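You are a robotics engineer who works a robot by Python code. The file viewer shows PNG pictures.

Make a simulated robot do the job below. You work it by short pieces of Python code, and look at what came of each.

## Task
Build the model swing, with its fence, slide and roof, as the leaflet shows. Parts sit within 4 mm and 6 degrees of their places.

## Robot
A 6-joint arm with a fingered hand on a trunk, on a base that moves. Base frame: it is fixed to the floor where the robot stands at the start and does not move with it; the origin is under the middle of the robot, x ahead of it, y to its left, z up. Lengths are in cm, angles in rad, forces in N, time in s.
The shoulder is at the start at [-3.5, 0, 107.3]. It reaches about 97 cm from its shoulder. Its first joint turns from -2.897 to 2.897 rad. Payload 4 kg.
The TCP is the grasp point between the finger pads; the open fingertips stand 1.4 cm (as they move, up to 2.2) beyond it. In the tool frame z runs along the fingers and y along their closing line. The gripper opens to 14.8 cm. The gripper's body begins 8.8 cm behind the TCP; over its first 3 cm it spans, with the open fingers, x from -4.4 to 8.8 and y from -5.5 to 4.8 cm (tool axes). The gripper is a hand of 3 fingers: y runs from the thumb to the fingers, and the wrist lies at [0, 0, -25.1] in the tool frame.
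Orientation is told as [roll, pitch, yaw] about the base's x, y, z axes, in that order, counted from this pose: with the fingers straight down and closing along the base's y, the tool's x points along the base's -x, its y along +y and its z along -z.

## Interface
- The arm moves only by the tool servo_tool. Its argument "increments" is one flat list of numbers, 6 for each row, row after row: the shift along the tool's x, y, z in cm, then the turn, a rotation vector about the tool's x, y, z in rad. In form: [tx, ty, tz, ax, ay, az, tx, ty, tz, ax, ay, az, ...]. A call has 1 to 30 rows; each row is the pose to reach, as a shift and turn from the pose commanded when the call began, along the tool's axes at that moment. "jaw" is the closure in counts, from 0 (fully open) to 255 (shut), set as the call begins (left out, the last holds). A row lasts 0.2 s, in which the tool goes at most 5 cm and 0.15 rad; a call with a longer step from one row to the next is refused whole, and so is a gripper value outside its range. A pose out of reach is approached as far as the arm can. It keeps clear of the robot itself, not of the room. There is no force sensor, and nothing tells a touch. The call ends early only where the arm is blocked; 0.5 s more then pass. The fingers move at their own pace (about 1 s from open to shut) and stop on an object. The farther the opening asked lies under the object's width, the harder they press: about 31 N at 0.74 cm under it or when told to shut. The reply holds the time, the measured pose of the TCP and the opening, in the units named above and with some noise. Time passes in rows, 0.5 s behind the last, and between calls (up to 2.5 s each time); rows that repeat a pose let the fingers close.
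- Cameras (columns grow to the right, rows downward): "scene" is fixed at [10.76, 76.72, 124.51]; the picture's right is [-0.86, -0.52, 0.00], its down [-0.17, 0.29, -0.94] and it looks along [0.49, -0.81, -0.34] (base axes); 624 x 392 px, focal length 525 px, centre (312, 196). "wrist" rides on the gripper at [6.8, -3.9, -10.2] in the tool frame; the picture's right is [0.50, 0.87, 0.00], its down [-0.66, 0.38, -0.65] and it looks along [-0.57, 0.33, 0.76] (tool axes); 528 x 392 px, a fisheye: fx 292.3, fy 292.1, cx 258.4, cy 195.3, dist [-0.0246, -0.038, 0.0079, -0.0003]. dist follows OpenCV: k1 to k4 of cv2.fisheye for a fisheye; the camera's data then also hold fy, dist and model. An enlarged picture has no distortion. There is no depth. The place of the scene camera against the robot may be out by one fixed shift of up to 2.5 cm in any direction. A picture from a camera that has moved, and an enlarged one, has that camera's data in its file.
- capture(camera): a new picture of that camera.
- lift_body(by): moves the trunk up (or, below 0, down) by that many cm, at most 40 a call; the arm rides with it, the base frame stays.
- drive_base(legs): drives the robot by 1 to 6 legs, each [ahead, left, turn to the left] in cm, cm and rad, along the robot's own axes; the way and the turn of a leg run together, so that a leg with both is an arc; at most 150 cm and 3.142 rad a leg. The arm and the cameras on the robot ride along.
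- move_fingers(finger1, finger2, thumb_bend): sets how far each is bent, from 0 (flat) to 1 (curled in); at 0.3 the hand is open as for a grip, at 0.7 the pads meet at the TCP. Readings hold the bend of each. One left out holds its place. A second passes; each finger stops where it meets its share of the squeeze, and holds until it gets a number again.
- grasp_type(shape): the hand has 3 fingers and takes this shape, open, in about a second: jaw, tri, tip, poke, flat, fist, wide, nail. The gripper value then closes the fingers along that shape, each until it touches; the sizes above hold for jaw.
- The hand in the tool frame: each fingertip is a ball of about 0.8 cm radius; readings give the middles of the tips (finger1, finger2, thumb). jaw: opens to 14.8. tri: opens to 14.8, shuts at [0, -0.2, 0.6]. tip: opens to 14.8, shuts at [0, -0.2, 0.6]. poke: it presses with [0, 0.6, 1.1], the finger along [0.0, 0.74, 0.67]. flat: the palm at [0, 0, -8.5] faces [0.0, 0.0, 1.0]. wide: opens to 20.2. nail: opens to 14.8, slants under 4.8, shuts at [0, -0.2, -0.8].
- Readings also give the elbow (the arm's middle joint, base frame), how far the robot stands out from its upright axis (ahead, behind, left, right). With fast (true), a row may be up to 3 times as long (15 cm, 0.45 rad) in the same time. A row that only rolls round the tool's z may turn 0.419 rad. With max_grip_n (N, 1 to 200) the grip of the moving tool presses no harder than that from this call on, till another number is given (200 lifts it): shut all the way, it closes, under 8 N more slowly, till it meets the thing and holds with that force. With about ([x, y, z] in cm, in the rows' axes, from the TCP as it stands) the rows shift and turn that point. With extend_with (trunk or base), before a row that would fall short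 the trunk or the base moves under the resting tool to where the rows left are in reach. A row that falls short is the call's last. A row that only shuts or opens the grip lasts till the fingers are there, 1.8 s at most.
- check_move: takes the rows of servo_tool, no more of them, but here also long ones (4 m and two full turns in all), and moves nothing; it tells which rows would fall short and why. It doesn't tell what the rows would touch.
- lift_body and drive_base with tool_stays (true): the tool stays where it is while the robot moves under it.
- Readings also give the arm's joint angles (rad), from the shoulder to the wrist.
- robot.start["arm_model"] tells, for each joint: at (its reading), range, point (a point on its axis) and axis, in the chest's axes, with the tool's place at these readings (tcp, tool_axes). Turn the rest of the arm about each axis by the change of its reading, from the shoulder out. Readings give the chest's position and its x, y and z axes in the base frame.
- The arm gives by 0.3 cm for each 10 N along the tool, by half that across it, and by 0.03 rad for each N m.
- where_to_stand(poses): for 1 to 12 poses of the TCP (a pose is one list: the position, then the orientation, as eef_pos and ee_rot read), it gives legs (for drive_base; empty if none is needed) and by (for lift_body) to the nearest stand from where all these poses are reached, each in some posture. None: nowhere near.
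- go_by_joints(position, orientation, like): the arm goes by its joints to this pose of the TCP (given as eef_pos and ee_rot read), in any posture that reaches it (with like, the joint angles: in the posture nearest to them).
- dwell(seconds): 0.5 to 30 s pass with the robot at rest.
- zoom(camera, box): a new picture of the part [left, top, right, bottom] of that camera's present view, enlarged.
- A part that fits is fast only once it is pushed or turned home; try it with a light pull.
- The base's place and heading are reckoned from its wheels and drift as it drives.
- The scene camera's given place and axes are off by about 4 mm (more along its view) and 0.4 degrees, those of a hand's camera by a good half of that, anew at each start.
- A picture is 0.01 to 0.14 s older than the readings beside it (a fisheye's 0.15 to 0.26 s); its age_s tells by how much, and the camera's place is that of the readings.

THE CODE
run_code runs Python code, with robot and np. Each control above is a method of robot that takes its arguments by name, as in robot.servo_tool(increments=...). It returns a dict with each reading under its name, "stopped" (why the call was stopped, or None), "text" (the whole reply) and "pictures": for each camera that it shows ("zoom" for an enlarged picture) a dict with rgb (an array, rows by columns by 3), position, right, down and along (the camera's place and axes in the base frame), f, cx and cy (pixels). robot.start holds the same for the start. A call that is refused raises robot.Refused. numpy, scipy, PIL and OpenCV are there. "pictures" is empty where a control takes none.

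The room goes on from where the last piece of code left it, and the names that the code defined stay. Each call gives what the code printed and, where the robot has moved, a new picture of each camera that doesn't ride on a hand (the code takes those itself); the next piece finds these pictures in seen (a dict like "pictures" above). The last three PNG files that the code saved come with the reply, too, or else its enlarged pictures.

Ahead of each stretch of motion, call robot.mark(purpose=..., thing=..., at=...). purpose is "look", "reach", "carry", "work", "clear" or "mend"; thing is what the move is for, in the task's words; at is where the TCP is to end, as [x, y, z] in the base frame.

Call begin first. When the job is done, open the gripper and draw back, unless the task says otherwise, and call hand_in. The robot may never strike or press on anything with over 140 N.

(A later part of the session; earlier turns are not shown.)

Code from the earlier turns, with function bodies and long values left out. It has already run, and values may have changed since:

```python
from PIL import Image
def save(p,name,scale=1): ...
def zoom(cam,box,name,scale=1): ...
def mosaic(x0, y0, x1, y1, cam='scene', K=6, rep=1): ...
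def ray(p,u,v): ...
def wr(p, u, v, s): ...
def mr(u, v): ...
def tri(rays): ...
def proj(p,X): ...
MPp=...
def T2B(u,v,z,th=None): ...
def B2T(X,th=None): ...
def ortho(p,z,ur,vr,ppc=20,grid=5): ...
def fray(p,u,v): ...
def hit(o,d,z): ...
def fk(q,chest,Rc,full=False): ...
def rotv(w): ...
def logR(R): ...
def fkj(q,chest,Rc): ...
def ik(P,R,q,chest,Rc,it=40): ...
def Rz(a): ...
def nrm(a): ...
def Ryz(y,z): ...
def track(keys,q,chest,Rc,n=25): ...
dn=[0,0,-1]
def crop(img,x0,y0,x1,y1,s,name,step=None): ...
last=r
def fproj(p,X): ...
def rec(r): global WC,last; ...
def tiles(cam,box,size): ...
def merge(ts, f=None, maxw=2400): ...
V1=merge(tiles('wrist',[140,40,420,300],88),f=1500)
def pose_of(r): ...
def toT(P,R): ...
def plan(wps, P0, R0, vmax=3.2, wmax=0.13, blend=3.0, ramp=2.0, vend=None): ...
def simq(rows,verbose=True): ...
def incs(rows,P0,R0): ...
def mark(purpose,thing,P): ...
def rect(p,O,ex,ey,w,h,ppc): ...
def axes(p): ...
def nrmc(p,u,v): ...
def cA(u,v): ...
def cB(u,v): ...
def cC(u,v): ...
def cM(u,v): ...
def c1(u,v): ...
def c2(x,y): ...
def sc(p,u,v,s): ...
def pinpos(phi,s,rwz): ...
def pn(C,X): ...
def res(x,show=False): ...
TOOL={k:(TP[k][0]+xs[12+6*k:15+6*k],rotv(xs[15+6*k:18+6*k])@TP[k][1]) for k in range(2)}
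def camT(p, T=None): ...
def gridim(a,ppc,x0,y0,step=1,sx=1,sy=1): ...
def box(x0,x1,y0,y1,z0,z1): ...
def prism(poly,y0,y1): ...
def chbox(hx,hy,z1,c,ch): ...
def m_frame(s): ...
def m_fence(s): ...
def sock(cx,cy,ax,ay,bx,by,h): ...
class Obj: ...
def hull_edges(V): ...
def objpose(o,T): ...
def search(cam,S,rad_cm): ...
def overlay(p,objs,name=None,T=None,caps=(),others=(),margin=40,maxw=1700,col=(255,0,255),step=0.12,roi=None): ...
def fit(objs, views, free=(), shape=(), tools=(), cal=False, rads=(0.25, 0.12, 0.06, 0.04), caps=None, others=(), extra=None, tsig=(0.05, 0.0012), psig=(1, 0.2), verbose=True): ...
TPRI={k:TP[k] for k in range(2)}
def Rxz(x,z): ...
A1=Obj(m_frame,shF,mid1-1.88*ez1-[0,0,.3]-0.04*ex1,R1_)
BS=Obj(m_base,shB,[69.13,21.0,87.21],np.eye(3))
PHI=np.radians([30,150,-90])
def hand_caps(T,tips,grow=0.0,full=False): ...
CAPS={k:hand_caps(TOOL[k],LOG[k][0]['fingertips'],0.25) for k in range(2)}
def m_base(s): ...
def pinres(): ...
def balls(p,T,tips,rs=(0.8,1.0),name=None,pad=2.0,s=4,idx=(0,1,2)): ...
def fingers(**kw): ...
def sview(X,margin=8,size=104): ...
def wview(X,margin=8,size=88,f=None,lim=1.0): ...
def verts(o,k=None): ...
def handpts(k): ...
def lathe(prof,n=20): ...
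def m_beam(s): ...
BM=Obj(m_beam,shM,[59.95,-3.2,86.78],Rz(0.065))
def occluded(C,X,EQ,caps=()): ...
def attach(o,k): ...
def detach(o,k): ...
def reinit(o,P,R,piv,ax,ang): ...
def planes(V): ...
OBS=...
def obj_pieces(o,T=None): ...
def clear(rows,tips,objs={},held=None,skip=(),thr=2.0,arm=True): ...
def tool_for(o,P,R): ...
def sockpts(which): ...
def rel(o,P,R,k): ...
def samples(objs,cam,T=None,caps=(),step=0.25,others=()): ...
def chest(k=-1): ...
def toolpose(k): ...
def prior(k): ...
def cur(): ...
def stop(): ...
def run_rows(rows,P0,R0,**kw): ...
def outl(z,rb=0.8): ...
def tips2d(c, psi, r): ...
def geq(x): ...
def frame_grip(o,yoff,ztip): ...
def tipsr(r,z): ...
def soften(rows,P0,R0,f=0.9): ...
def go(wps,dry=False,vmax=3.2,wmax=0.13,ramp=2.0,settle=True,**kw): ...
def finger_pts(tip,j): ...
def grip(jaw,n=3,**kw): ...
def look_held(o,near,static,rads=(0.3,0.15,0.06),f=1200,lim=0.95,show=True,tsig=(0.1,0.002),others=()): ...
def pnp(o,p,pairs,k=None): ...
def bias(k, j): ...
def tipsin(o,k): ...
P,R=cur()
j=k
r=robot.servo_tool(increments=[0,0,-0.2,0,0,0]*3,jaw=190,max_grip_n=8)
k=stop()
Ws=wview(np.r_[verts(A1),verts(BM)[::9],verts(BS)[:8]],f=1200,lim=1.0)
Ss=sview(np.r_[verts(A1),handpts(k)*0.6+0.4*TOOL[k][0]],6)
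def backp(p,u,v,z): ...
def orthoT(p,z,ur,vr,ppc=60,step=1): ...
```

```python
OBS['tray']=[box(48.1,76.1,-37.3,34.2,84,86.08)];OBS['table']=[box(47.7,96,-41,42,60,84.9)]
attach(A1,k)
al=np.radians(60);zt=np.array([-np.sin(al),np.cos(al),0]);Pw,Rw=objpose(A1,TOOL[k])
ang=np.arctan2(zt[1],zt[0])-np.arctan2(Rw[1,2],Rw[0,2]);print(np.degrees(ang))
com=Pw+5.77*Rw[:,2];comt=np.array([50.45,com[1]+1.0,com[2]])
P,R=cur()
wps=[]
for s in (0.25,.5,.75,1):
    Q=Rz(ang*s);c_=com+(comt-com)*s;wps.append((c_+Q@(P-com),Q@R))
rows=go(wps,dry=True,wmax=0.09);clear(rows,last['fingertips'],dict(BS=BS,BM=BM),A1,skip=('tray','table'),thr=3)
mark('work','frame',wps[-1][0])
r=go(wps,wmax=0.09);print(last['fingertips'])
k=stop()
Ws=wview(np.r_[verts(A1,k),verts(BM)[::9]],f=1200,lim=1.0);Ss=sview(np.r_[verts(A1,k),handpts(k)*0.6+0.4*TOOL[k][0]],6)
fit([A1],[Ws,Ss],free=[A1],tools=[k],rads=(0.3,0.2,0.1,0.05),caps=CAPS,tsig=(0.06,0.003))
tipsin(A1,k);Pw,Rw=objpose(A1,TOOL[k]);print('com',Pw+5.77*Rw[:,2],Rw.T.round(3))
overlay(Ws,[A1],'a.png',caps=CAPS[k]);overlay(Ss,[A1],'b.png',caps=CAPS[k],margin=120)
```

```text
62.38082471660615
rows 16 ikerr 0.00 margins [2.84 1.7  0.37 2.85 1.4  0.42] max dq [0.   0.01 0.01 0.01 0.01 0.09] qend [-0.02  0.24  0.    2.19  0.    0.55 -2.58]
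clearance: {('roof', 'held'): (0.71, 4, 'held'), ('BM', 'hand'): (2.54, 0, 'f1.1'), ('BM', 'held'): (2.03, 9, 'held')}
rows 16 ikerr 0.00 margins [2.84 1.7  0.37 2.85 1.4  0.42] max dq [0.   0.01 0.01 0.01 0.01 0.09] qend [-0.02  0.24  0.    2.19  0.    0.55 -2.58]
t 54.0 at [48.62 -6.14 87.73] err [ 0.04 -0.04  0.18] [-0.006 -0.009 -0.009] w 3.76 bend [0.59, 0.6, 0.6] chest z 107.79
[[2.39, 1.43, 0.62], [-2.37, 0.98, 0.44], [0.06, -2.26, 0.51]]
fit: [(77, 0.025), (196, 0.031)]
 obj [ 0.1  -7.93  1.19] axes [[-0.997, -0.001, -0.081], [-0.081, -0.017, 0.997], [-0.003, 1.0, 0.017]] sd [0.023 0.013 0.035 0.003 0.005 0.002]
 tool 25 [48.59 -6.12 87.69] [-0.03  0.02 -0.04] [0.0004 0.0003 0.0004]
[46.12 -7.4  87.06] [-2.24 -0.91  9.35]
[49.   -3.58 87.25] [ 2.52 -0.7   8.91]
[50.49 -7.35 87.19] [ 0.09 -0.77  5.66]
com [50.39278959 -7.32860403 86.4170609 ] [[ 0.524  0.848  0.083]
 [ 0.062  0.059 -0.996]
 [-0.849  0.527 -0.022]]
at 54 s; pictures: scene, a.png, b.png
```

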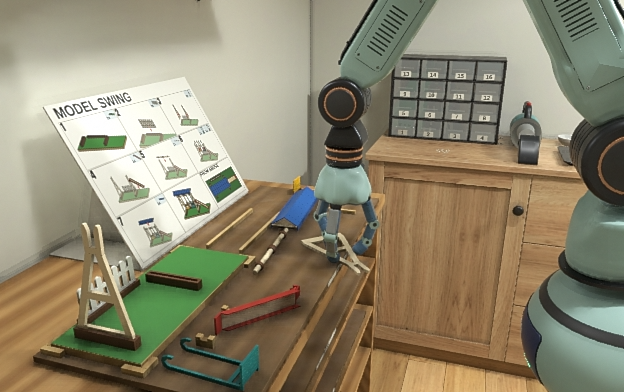

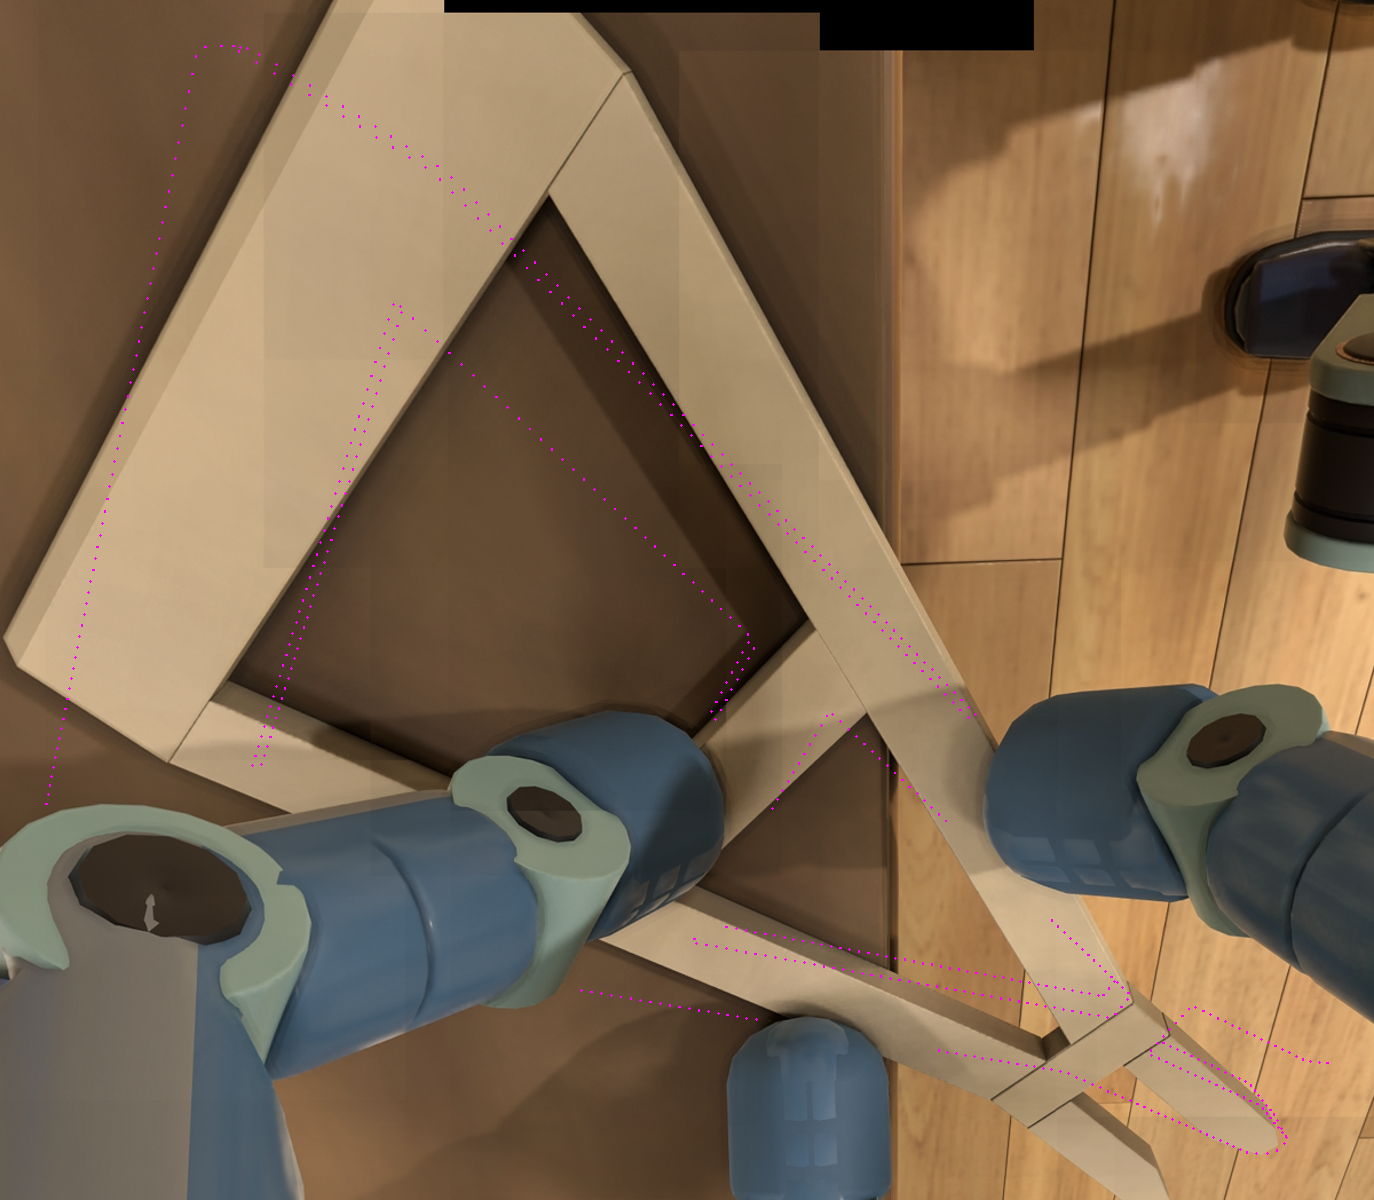

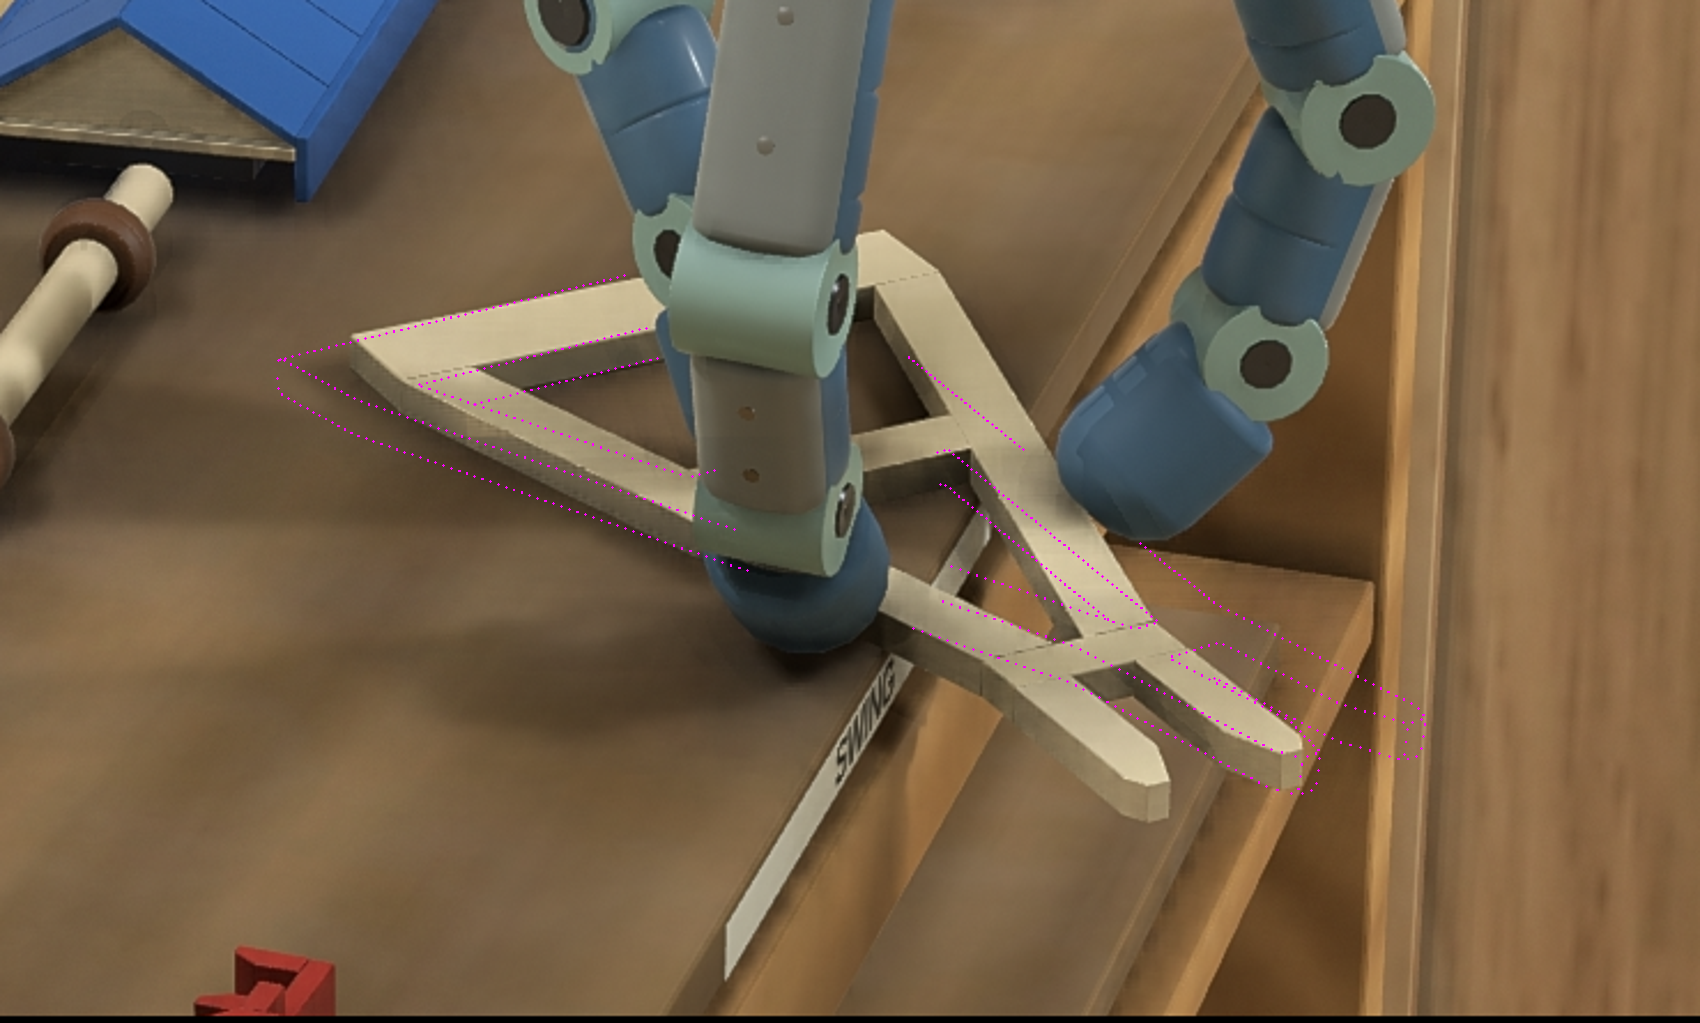

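```python
TOOL[k]=TPRI[k]
A1.hand=False;a_=np.radians(47);zt=np.array([-np.sin(a_),np.cos(a_),0]);A1.R=Rxz([np.cos(a_),np.sin(a_),0],zt);A1.P=np.array([50.2,-7.6,86.31])-5.77*zt
def ov2img(p,objs,caps,margin,pt,maxw=1700): pass
im=Image.fromarray(Ss['rgb']);im.resize((im.width*2,im.height*2),Image.BICUBIC).save('c.png')
fit([A1],[Ws,Ss],free=[A1],rads=(0.6,0.4,0.25,0.1,0.05),caps=CAPS,psig=(0.5,0.05))
fit([A1],[Ws,Ss],free=[A1],tools=[k],rads=(0.1,0.05),caps=CAPS,tsig=(0.06,0.003))
tipsin(A1,k);print('com',A1.P+5.77*A1.R[:,2])
overlay(Ws,[A1],'a.png',caps=CAPS[k]);overlay(Ss,[A1],'b.png',caps=CAPS[k],margin=120)
```

```text
fit: [(341, 0.007), (311, 0.008)]
 obj [ 54.21 -11.92  86.28] axes [[0.718, 0.696, 0.009], [0.006, 0.007, -1.0], [-0.697, 0.718, 0.001]] sd [0.003 0.004 0.007 0.001 0.001 0.   ]
fit: [(337, 0.003), (308, 0.003)]
 obj [ 54.27 -11.89  86.35] axes [[0.716, 0.699, 0.001], [0.003, -0.001, -1.0], [-0.699, 0.716, -0.003]] sd [0.016 0.049 0.023 0.001 0.001 0.001]
 tool 25 [48.67 -6.12 87.74] [0.05 0.02 0.01] [-0.0009 -0.0009  0.0032]
[46.21 -7.41 87.1 ] [-2.63 -0.78  8.84]
[49.08 -3.58 87.3 ] [ 2.09 -0.97  9.57]
[50.57 -7.35 87.24] [ 0.53 -0.91  5.83]
com [50.23526883 -7.76267923 86.3350674 ]
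at 54 s; pictures: c.png, a.png, b.png
```

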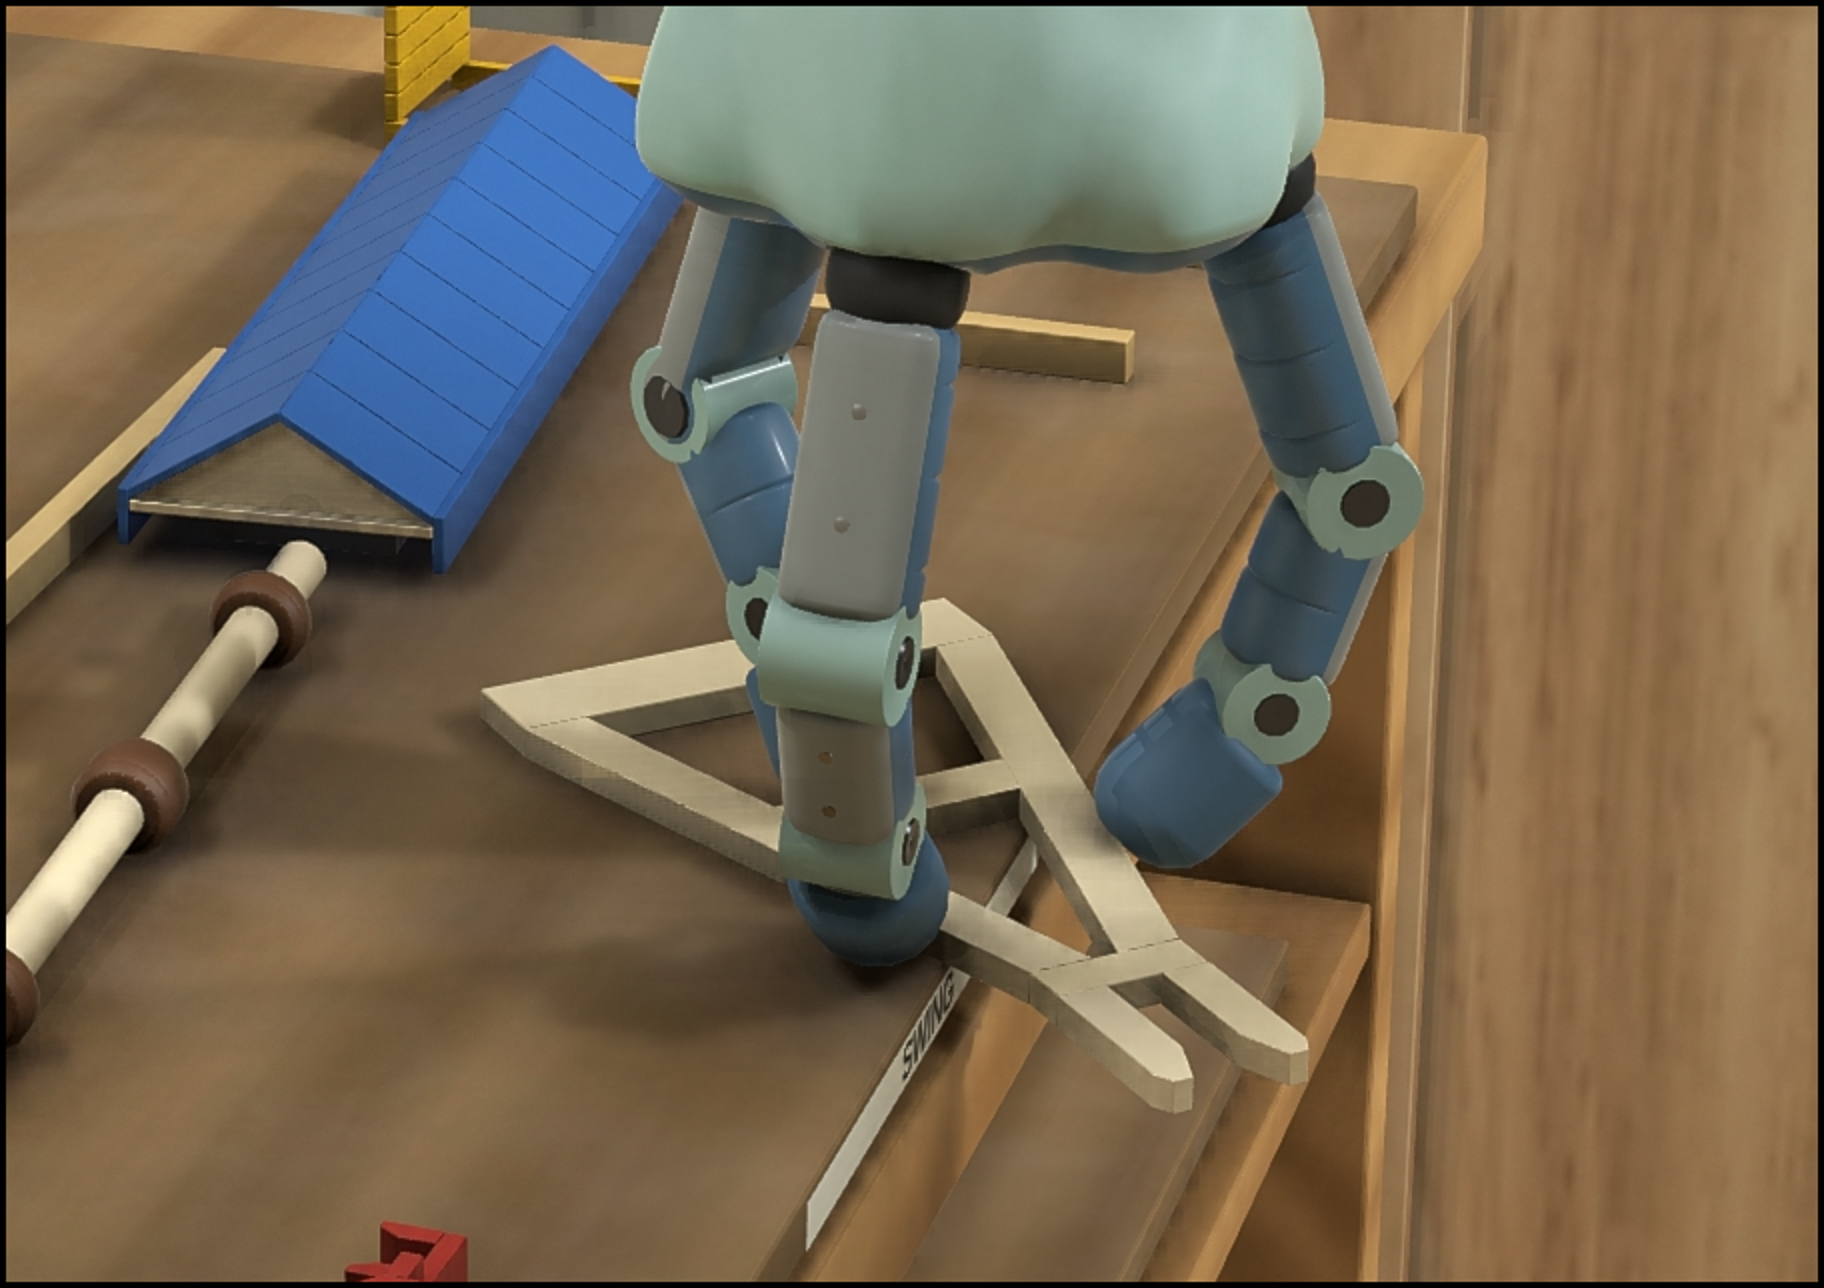

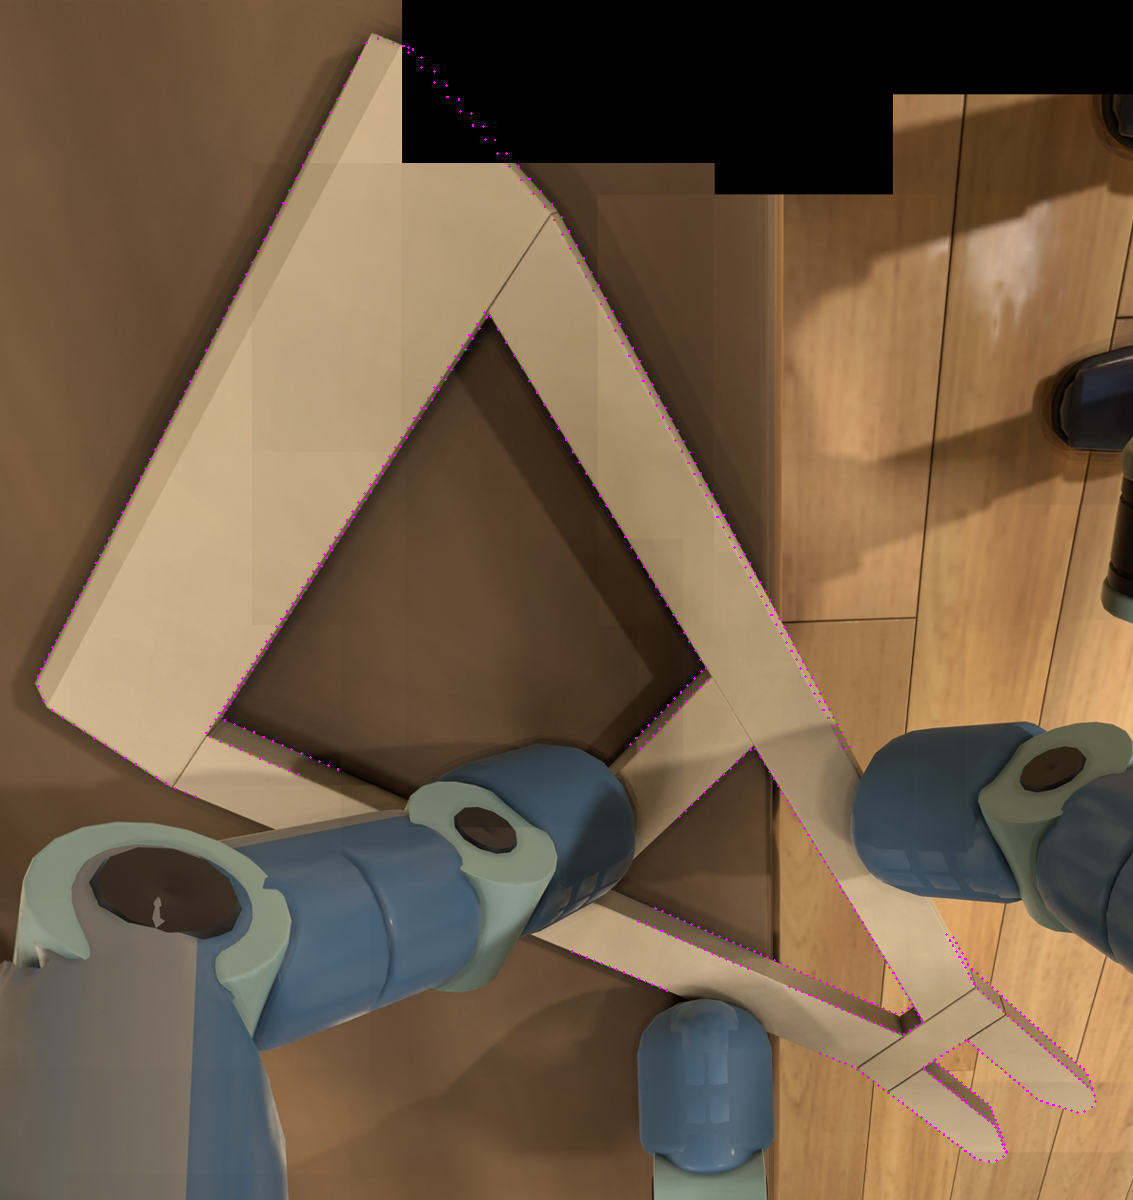

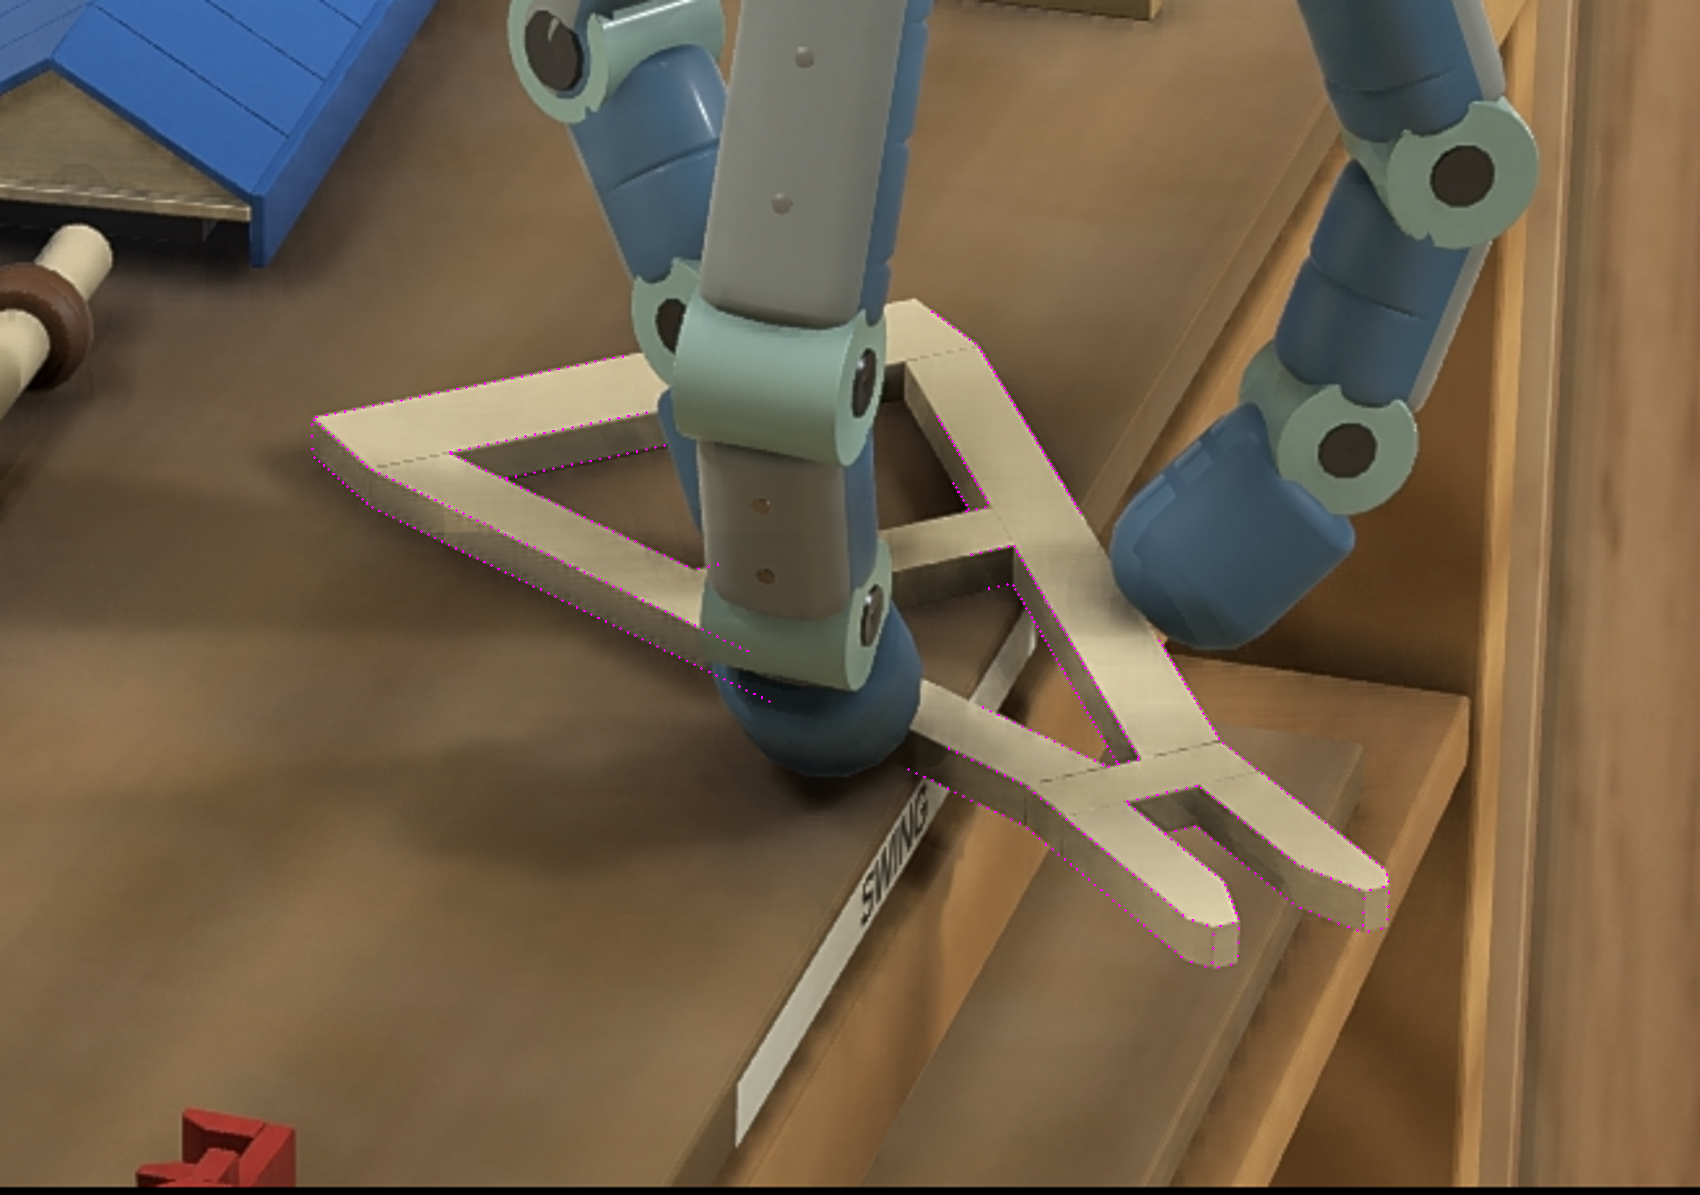

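```python
P,R=cur()
mark('reach','frame',A1.P+13.65*A1.R[:,2]-1.1*A1.R[:,0]+[0,0,.6])
r=go([(P+[0,0,1.6],R,0.9)],ramp=0.8,settle=False)
xf=nrm(A1.R[:,0]*[1,1,0]);zf=nrm(A1.R[:,2]*[1,1,0])
psi=np.arctan2(xf[1],xf[0])-np.radians(30);Rg=Rz(psi)@Ryz([0,1,0],dn)
print(Rg@np.array([np.cos(PHI[1]),np.sin(PHI[1]),0]),xf)
Pg=A1.P+13.65*zf-1.1*xf;Pg[2]=86.92
r=go([(Pg+[0,0,2.3],Rg,1.5)],jaw=147,max_grip_n=10)
k=stop()
Ws=wview(np.r_[verts(A1,k),verts(BM)[::9],verts(BS)[:8]],f=1200,lim=0.95);Ss=sview(np.r_[verts(A1,k),handpts(k)*0.6+0.4*TOOL[k][0]],6)
fit([A1,BS,BM],[Ws,(Ss,[A1])],free=[A1],tools=[k],rads=(0.3,0.2,0.1,0.05),caps=CAPS,tsig=(0.1,0.003))
tipsin(A1,k);print('com',A1.P+5.77*A1.R[:,2])
overlay(Ws,[A1,BM],'a.png',caps=CAPS[k]);overlay(Ss,[A1],'b.png',caps=CAPS[k],margin=120)
```

```text
rows 3 ikerr 0.00 margins [2.84 1.66 0.37 2.85 1.42 0.44] max dq [0.   0.02 0.   0.   0.02 0.  ] qend [-0.02  0.19  0.    2.19 -0.01  0.59 -2.56]
t 55.1 at [48.51 -6.13 88.95] err [-0.16 -0.01 -0.39] [ 0.001  0.01  -0.001] w 3.86 bend [0.6, 0.6, 0.6] chest z 107.79
[0.71554751 0.69856407 0.        ] [0.71554751 0.69856407 0.        ]
rows 9 ikerr 0.00 margins [2.74 1.58 0.24 2.82 1.42 0.44] max dq [0.02 0.01 0.02 0.01 0.01 0.15] qend [-0.12  0.12  0.    2.33 -0.04  0.53 -1.67]
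t 56.9 at [44.09 -2.98 89.09] err [ 0.15 -0.09 -0.13] [-0.008 -0.004  0.004] w 6.34 bend [0.53, 0.53, 0.53] chest z 107.79
fit: [(258, 0.013), (206, 0.021)]
 obj [ 54.33 -11.91  86.35] axes [[0.718, 0.696, -0.023], [-0.028, -0.005, -1.0], [-0.695, 0.718, 0.016]] sd [0.017 0.029 0.016 0.003 0.002 0.002]
 tool 27 [44.24 -2.77 89.1 ] [0.15 0.21 0.01] [-0.0005 -0.0018  0.0091]
[40.39 -1.71 88.44] [-2.97 -1.75 17.06]
[47.06  0.06 88.5 ] [ 3.05 -2.01 13.69]
[45.31 -6.72 88.53] [-2.92 -1.96 10.03]
com [50.31875706 -7.7620654  86.43691404]
at 57 s; pictures: scene, a.png, b.png
```

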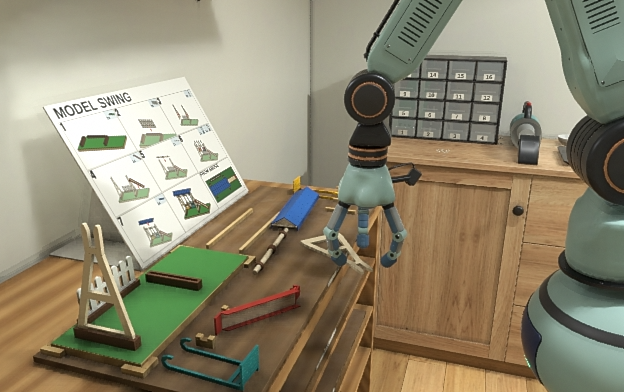

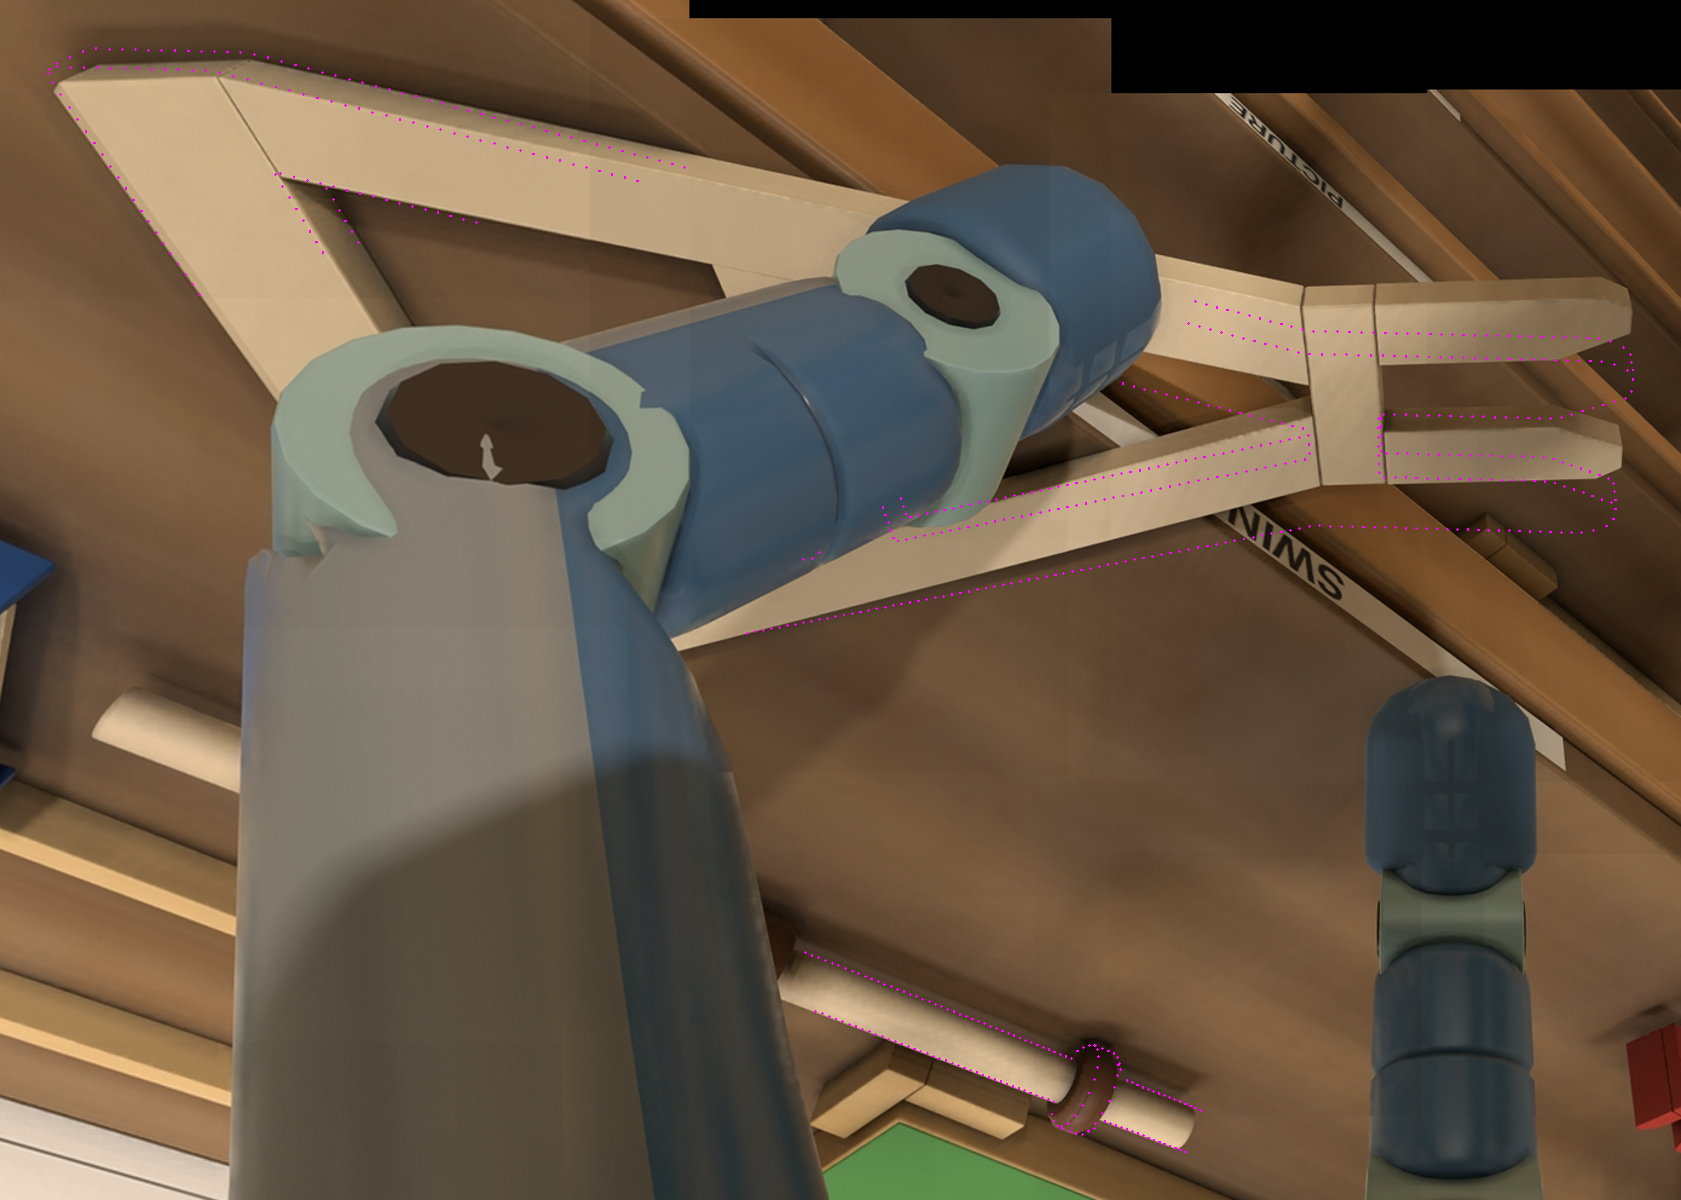

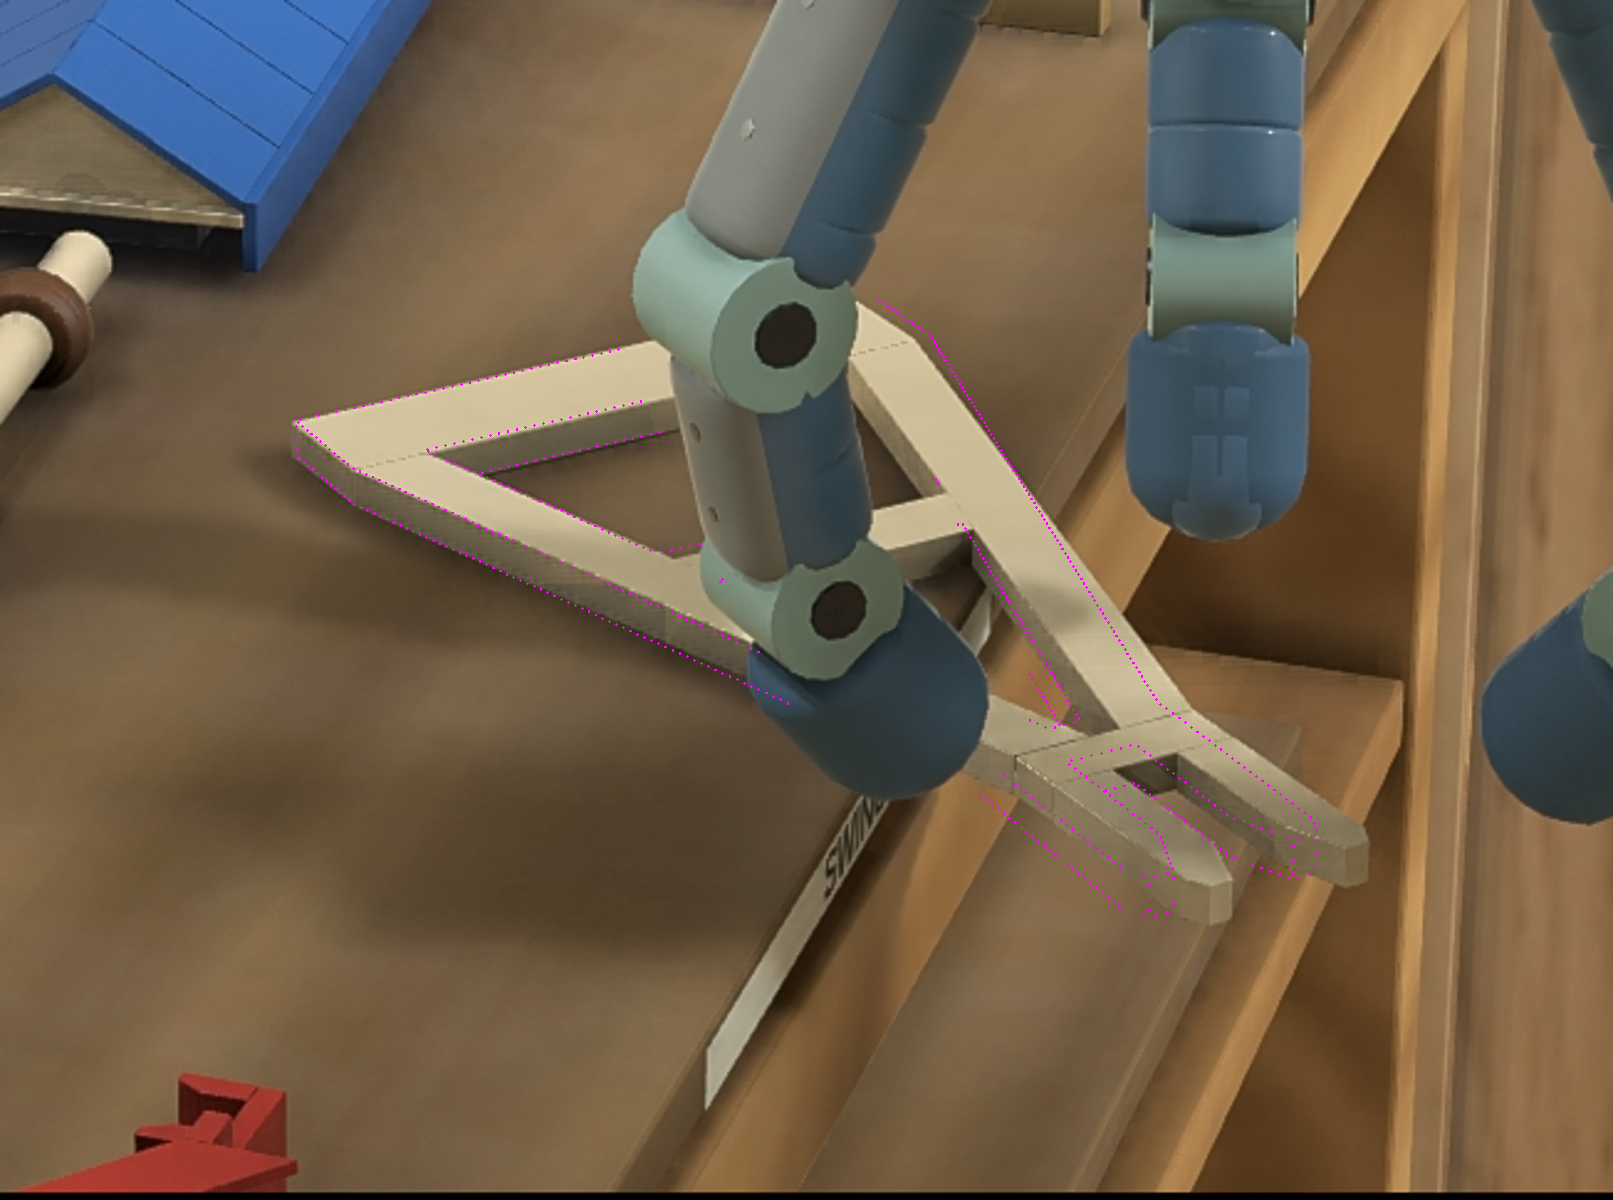

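```python
TOOL[k]=TPRI[k]
a_=np.radians(47.6);zt=np.array([-np.sin(a_),np.cos(a_),0]);A1.R=Rxz([np.cos(a_),np.sin(a_),0],zt);A1.P=np.array([54.42,-11.72,86.33])
fit([A1],[Ss],free=[A1],rads=(0.3,0.2,0.1,0.05),caps=CAPS,psig=(0.1,0.03))
fit([A1,BS,BM],[Ws],tools=[k],rads=(0.3,0.2,0.1),caps=CAPS,tsig=(0.1,0.003))
fit([A1,BS,BM],[Ws,(Ss,[A1])],free=[A1],tools=[k],rads=(0.1,0.05),caps=CAPS,tsig=(0.1,0.003))
tipsin(A1,k);print('com',A1.P+5.77*A1.R[:,2])
overlay(Ws,[A1,BM],'a.png',caps=CAPS[k]);overlay(Ss,[A1],'b.png',caps=CAPS[k],margin=120)
```

```text
fit: [(300, 0.004)]
 obj [ 54.47 -11.75  86.38] axes [[0.676, 0.737, 0.0], [0.003, -0.002, -1.0], [-0.737, 0.676, -0.003]] sd [0.026 0.081 0.036 0.002 0.001 0.001]
fit: [(390, 0.011)]
 tool 27 [44.22 -2.81 89.09] [ 0.13  0.16 -0.  ] [-0.0046 -0.0057  0.0125]
fit: [(389, 0.006), (298, 0.006)]
 obj [ 54.47 -11.82  86.33] axes [[0.678, 0.736, 0.001], [0.002, -0.0, -1.0], [-0.736, 0.678, -0.001]] sd [0.011 0.019 0.009 0.001 0.001 0.001]
 tool 27 [44.2  -2.88 89.13] [0.11 0.09 0.04] [-0.0001 -0.0024  0.0137]
[40.34 -1.84 88.46] [-2.23 -2.16 17.14]
[47.   -0.05 88.53] [ 3.6  -2.21 13.46]
[45.29 -6.83 88.56] [-2.55 -2.24 10.13]
com [50.22460308 -7.9085389  86.32342084]
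at 57 s; pictures: a.png, b.png
```

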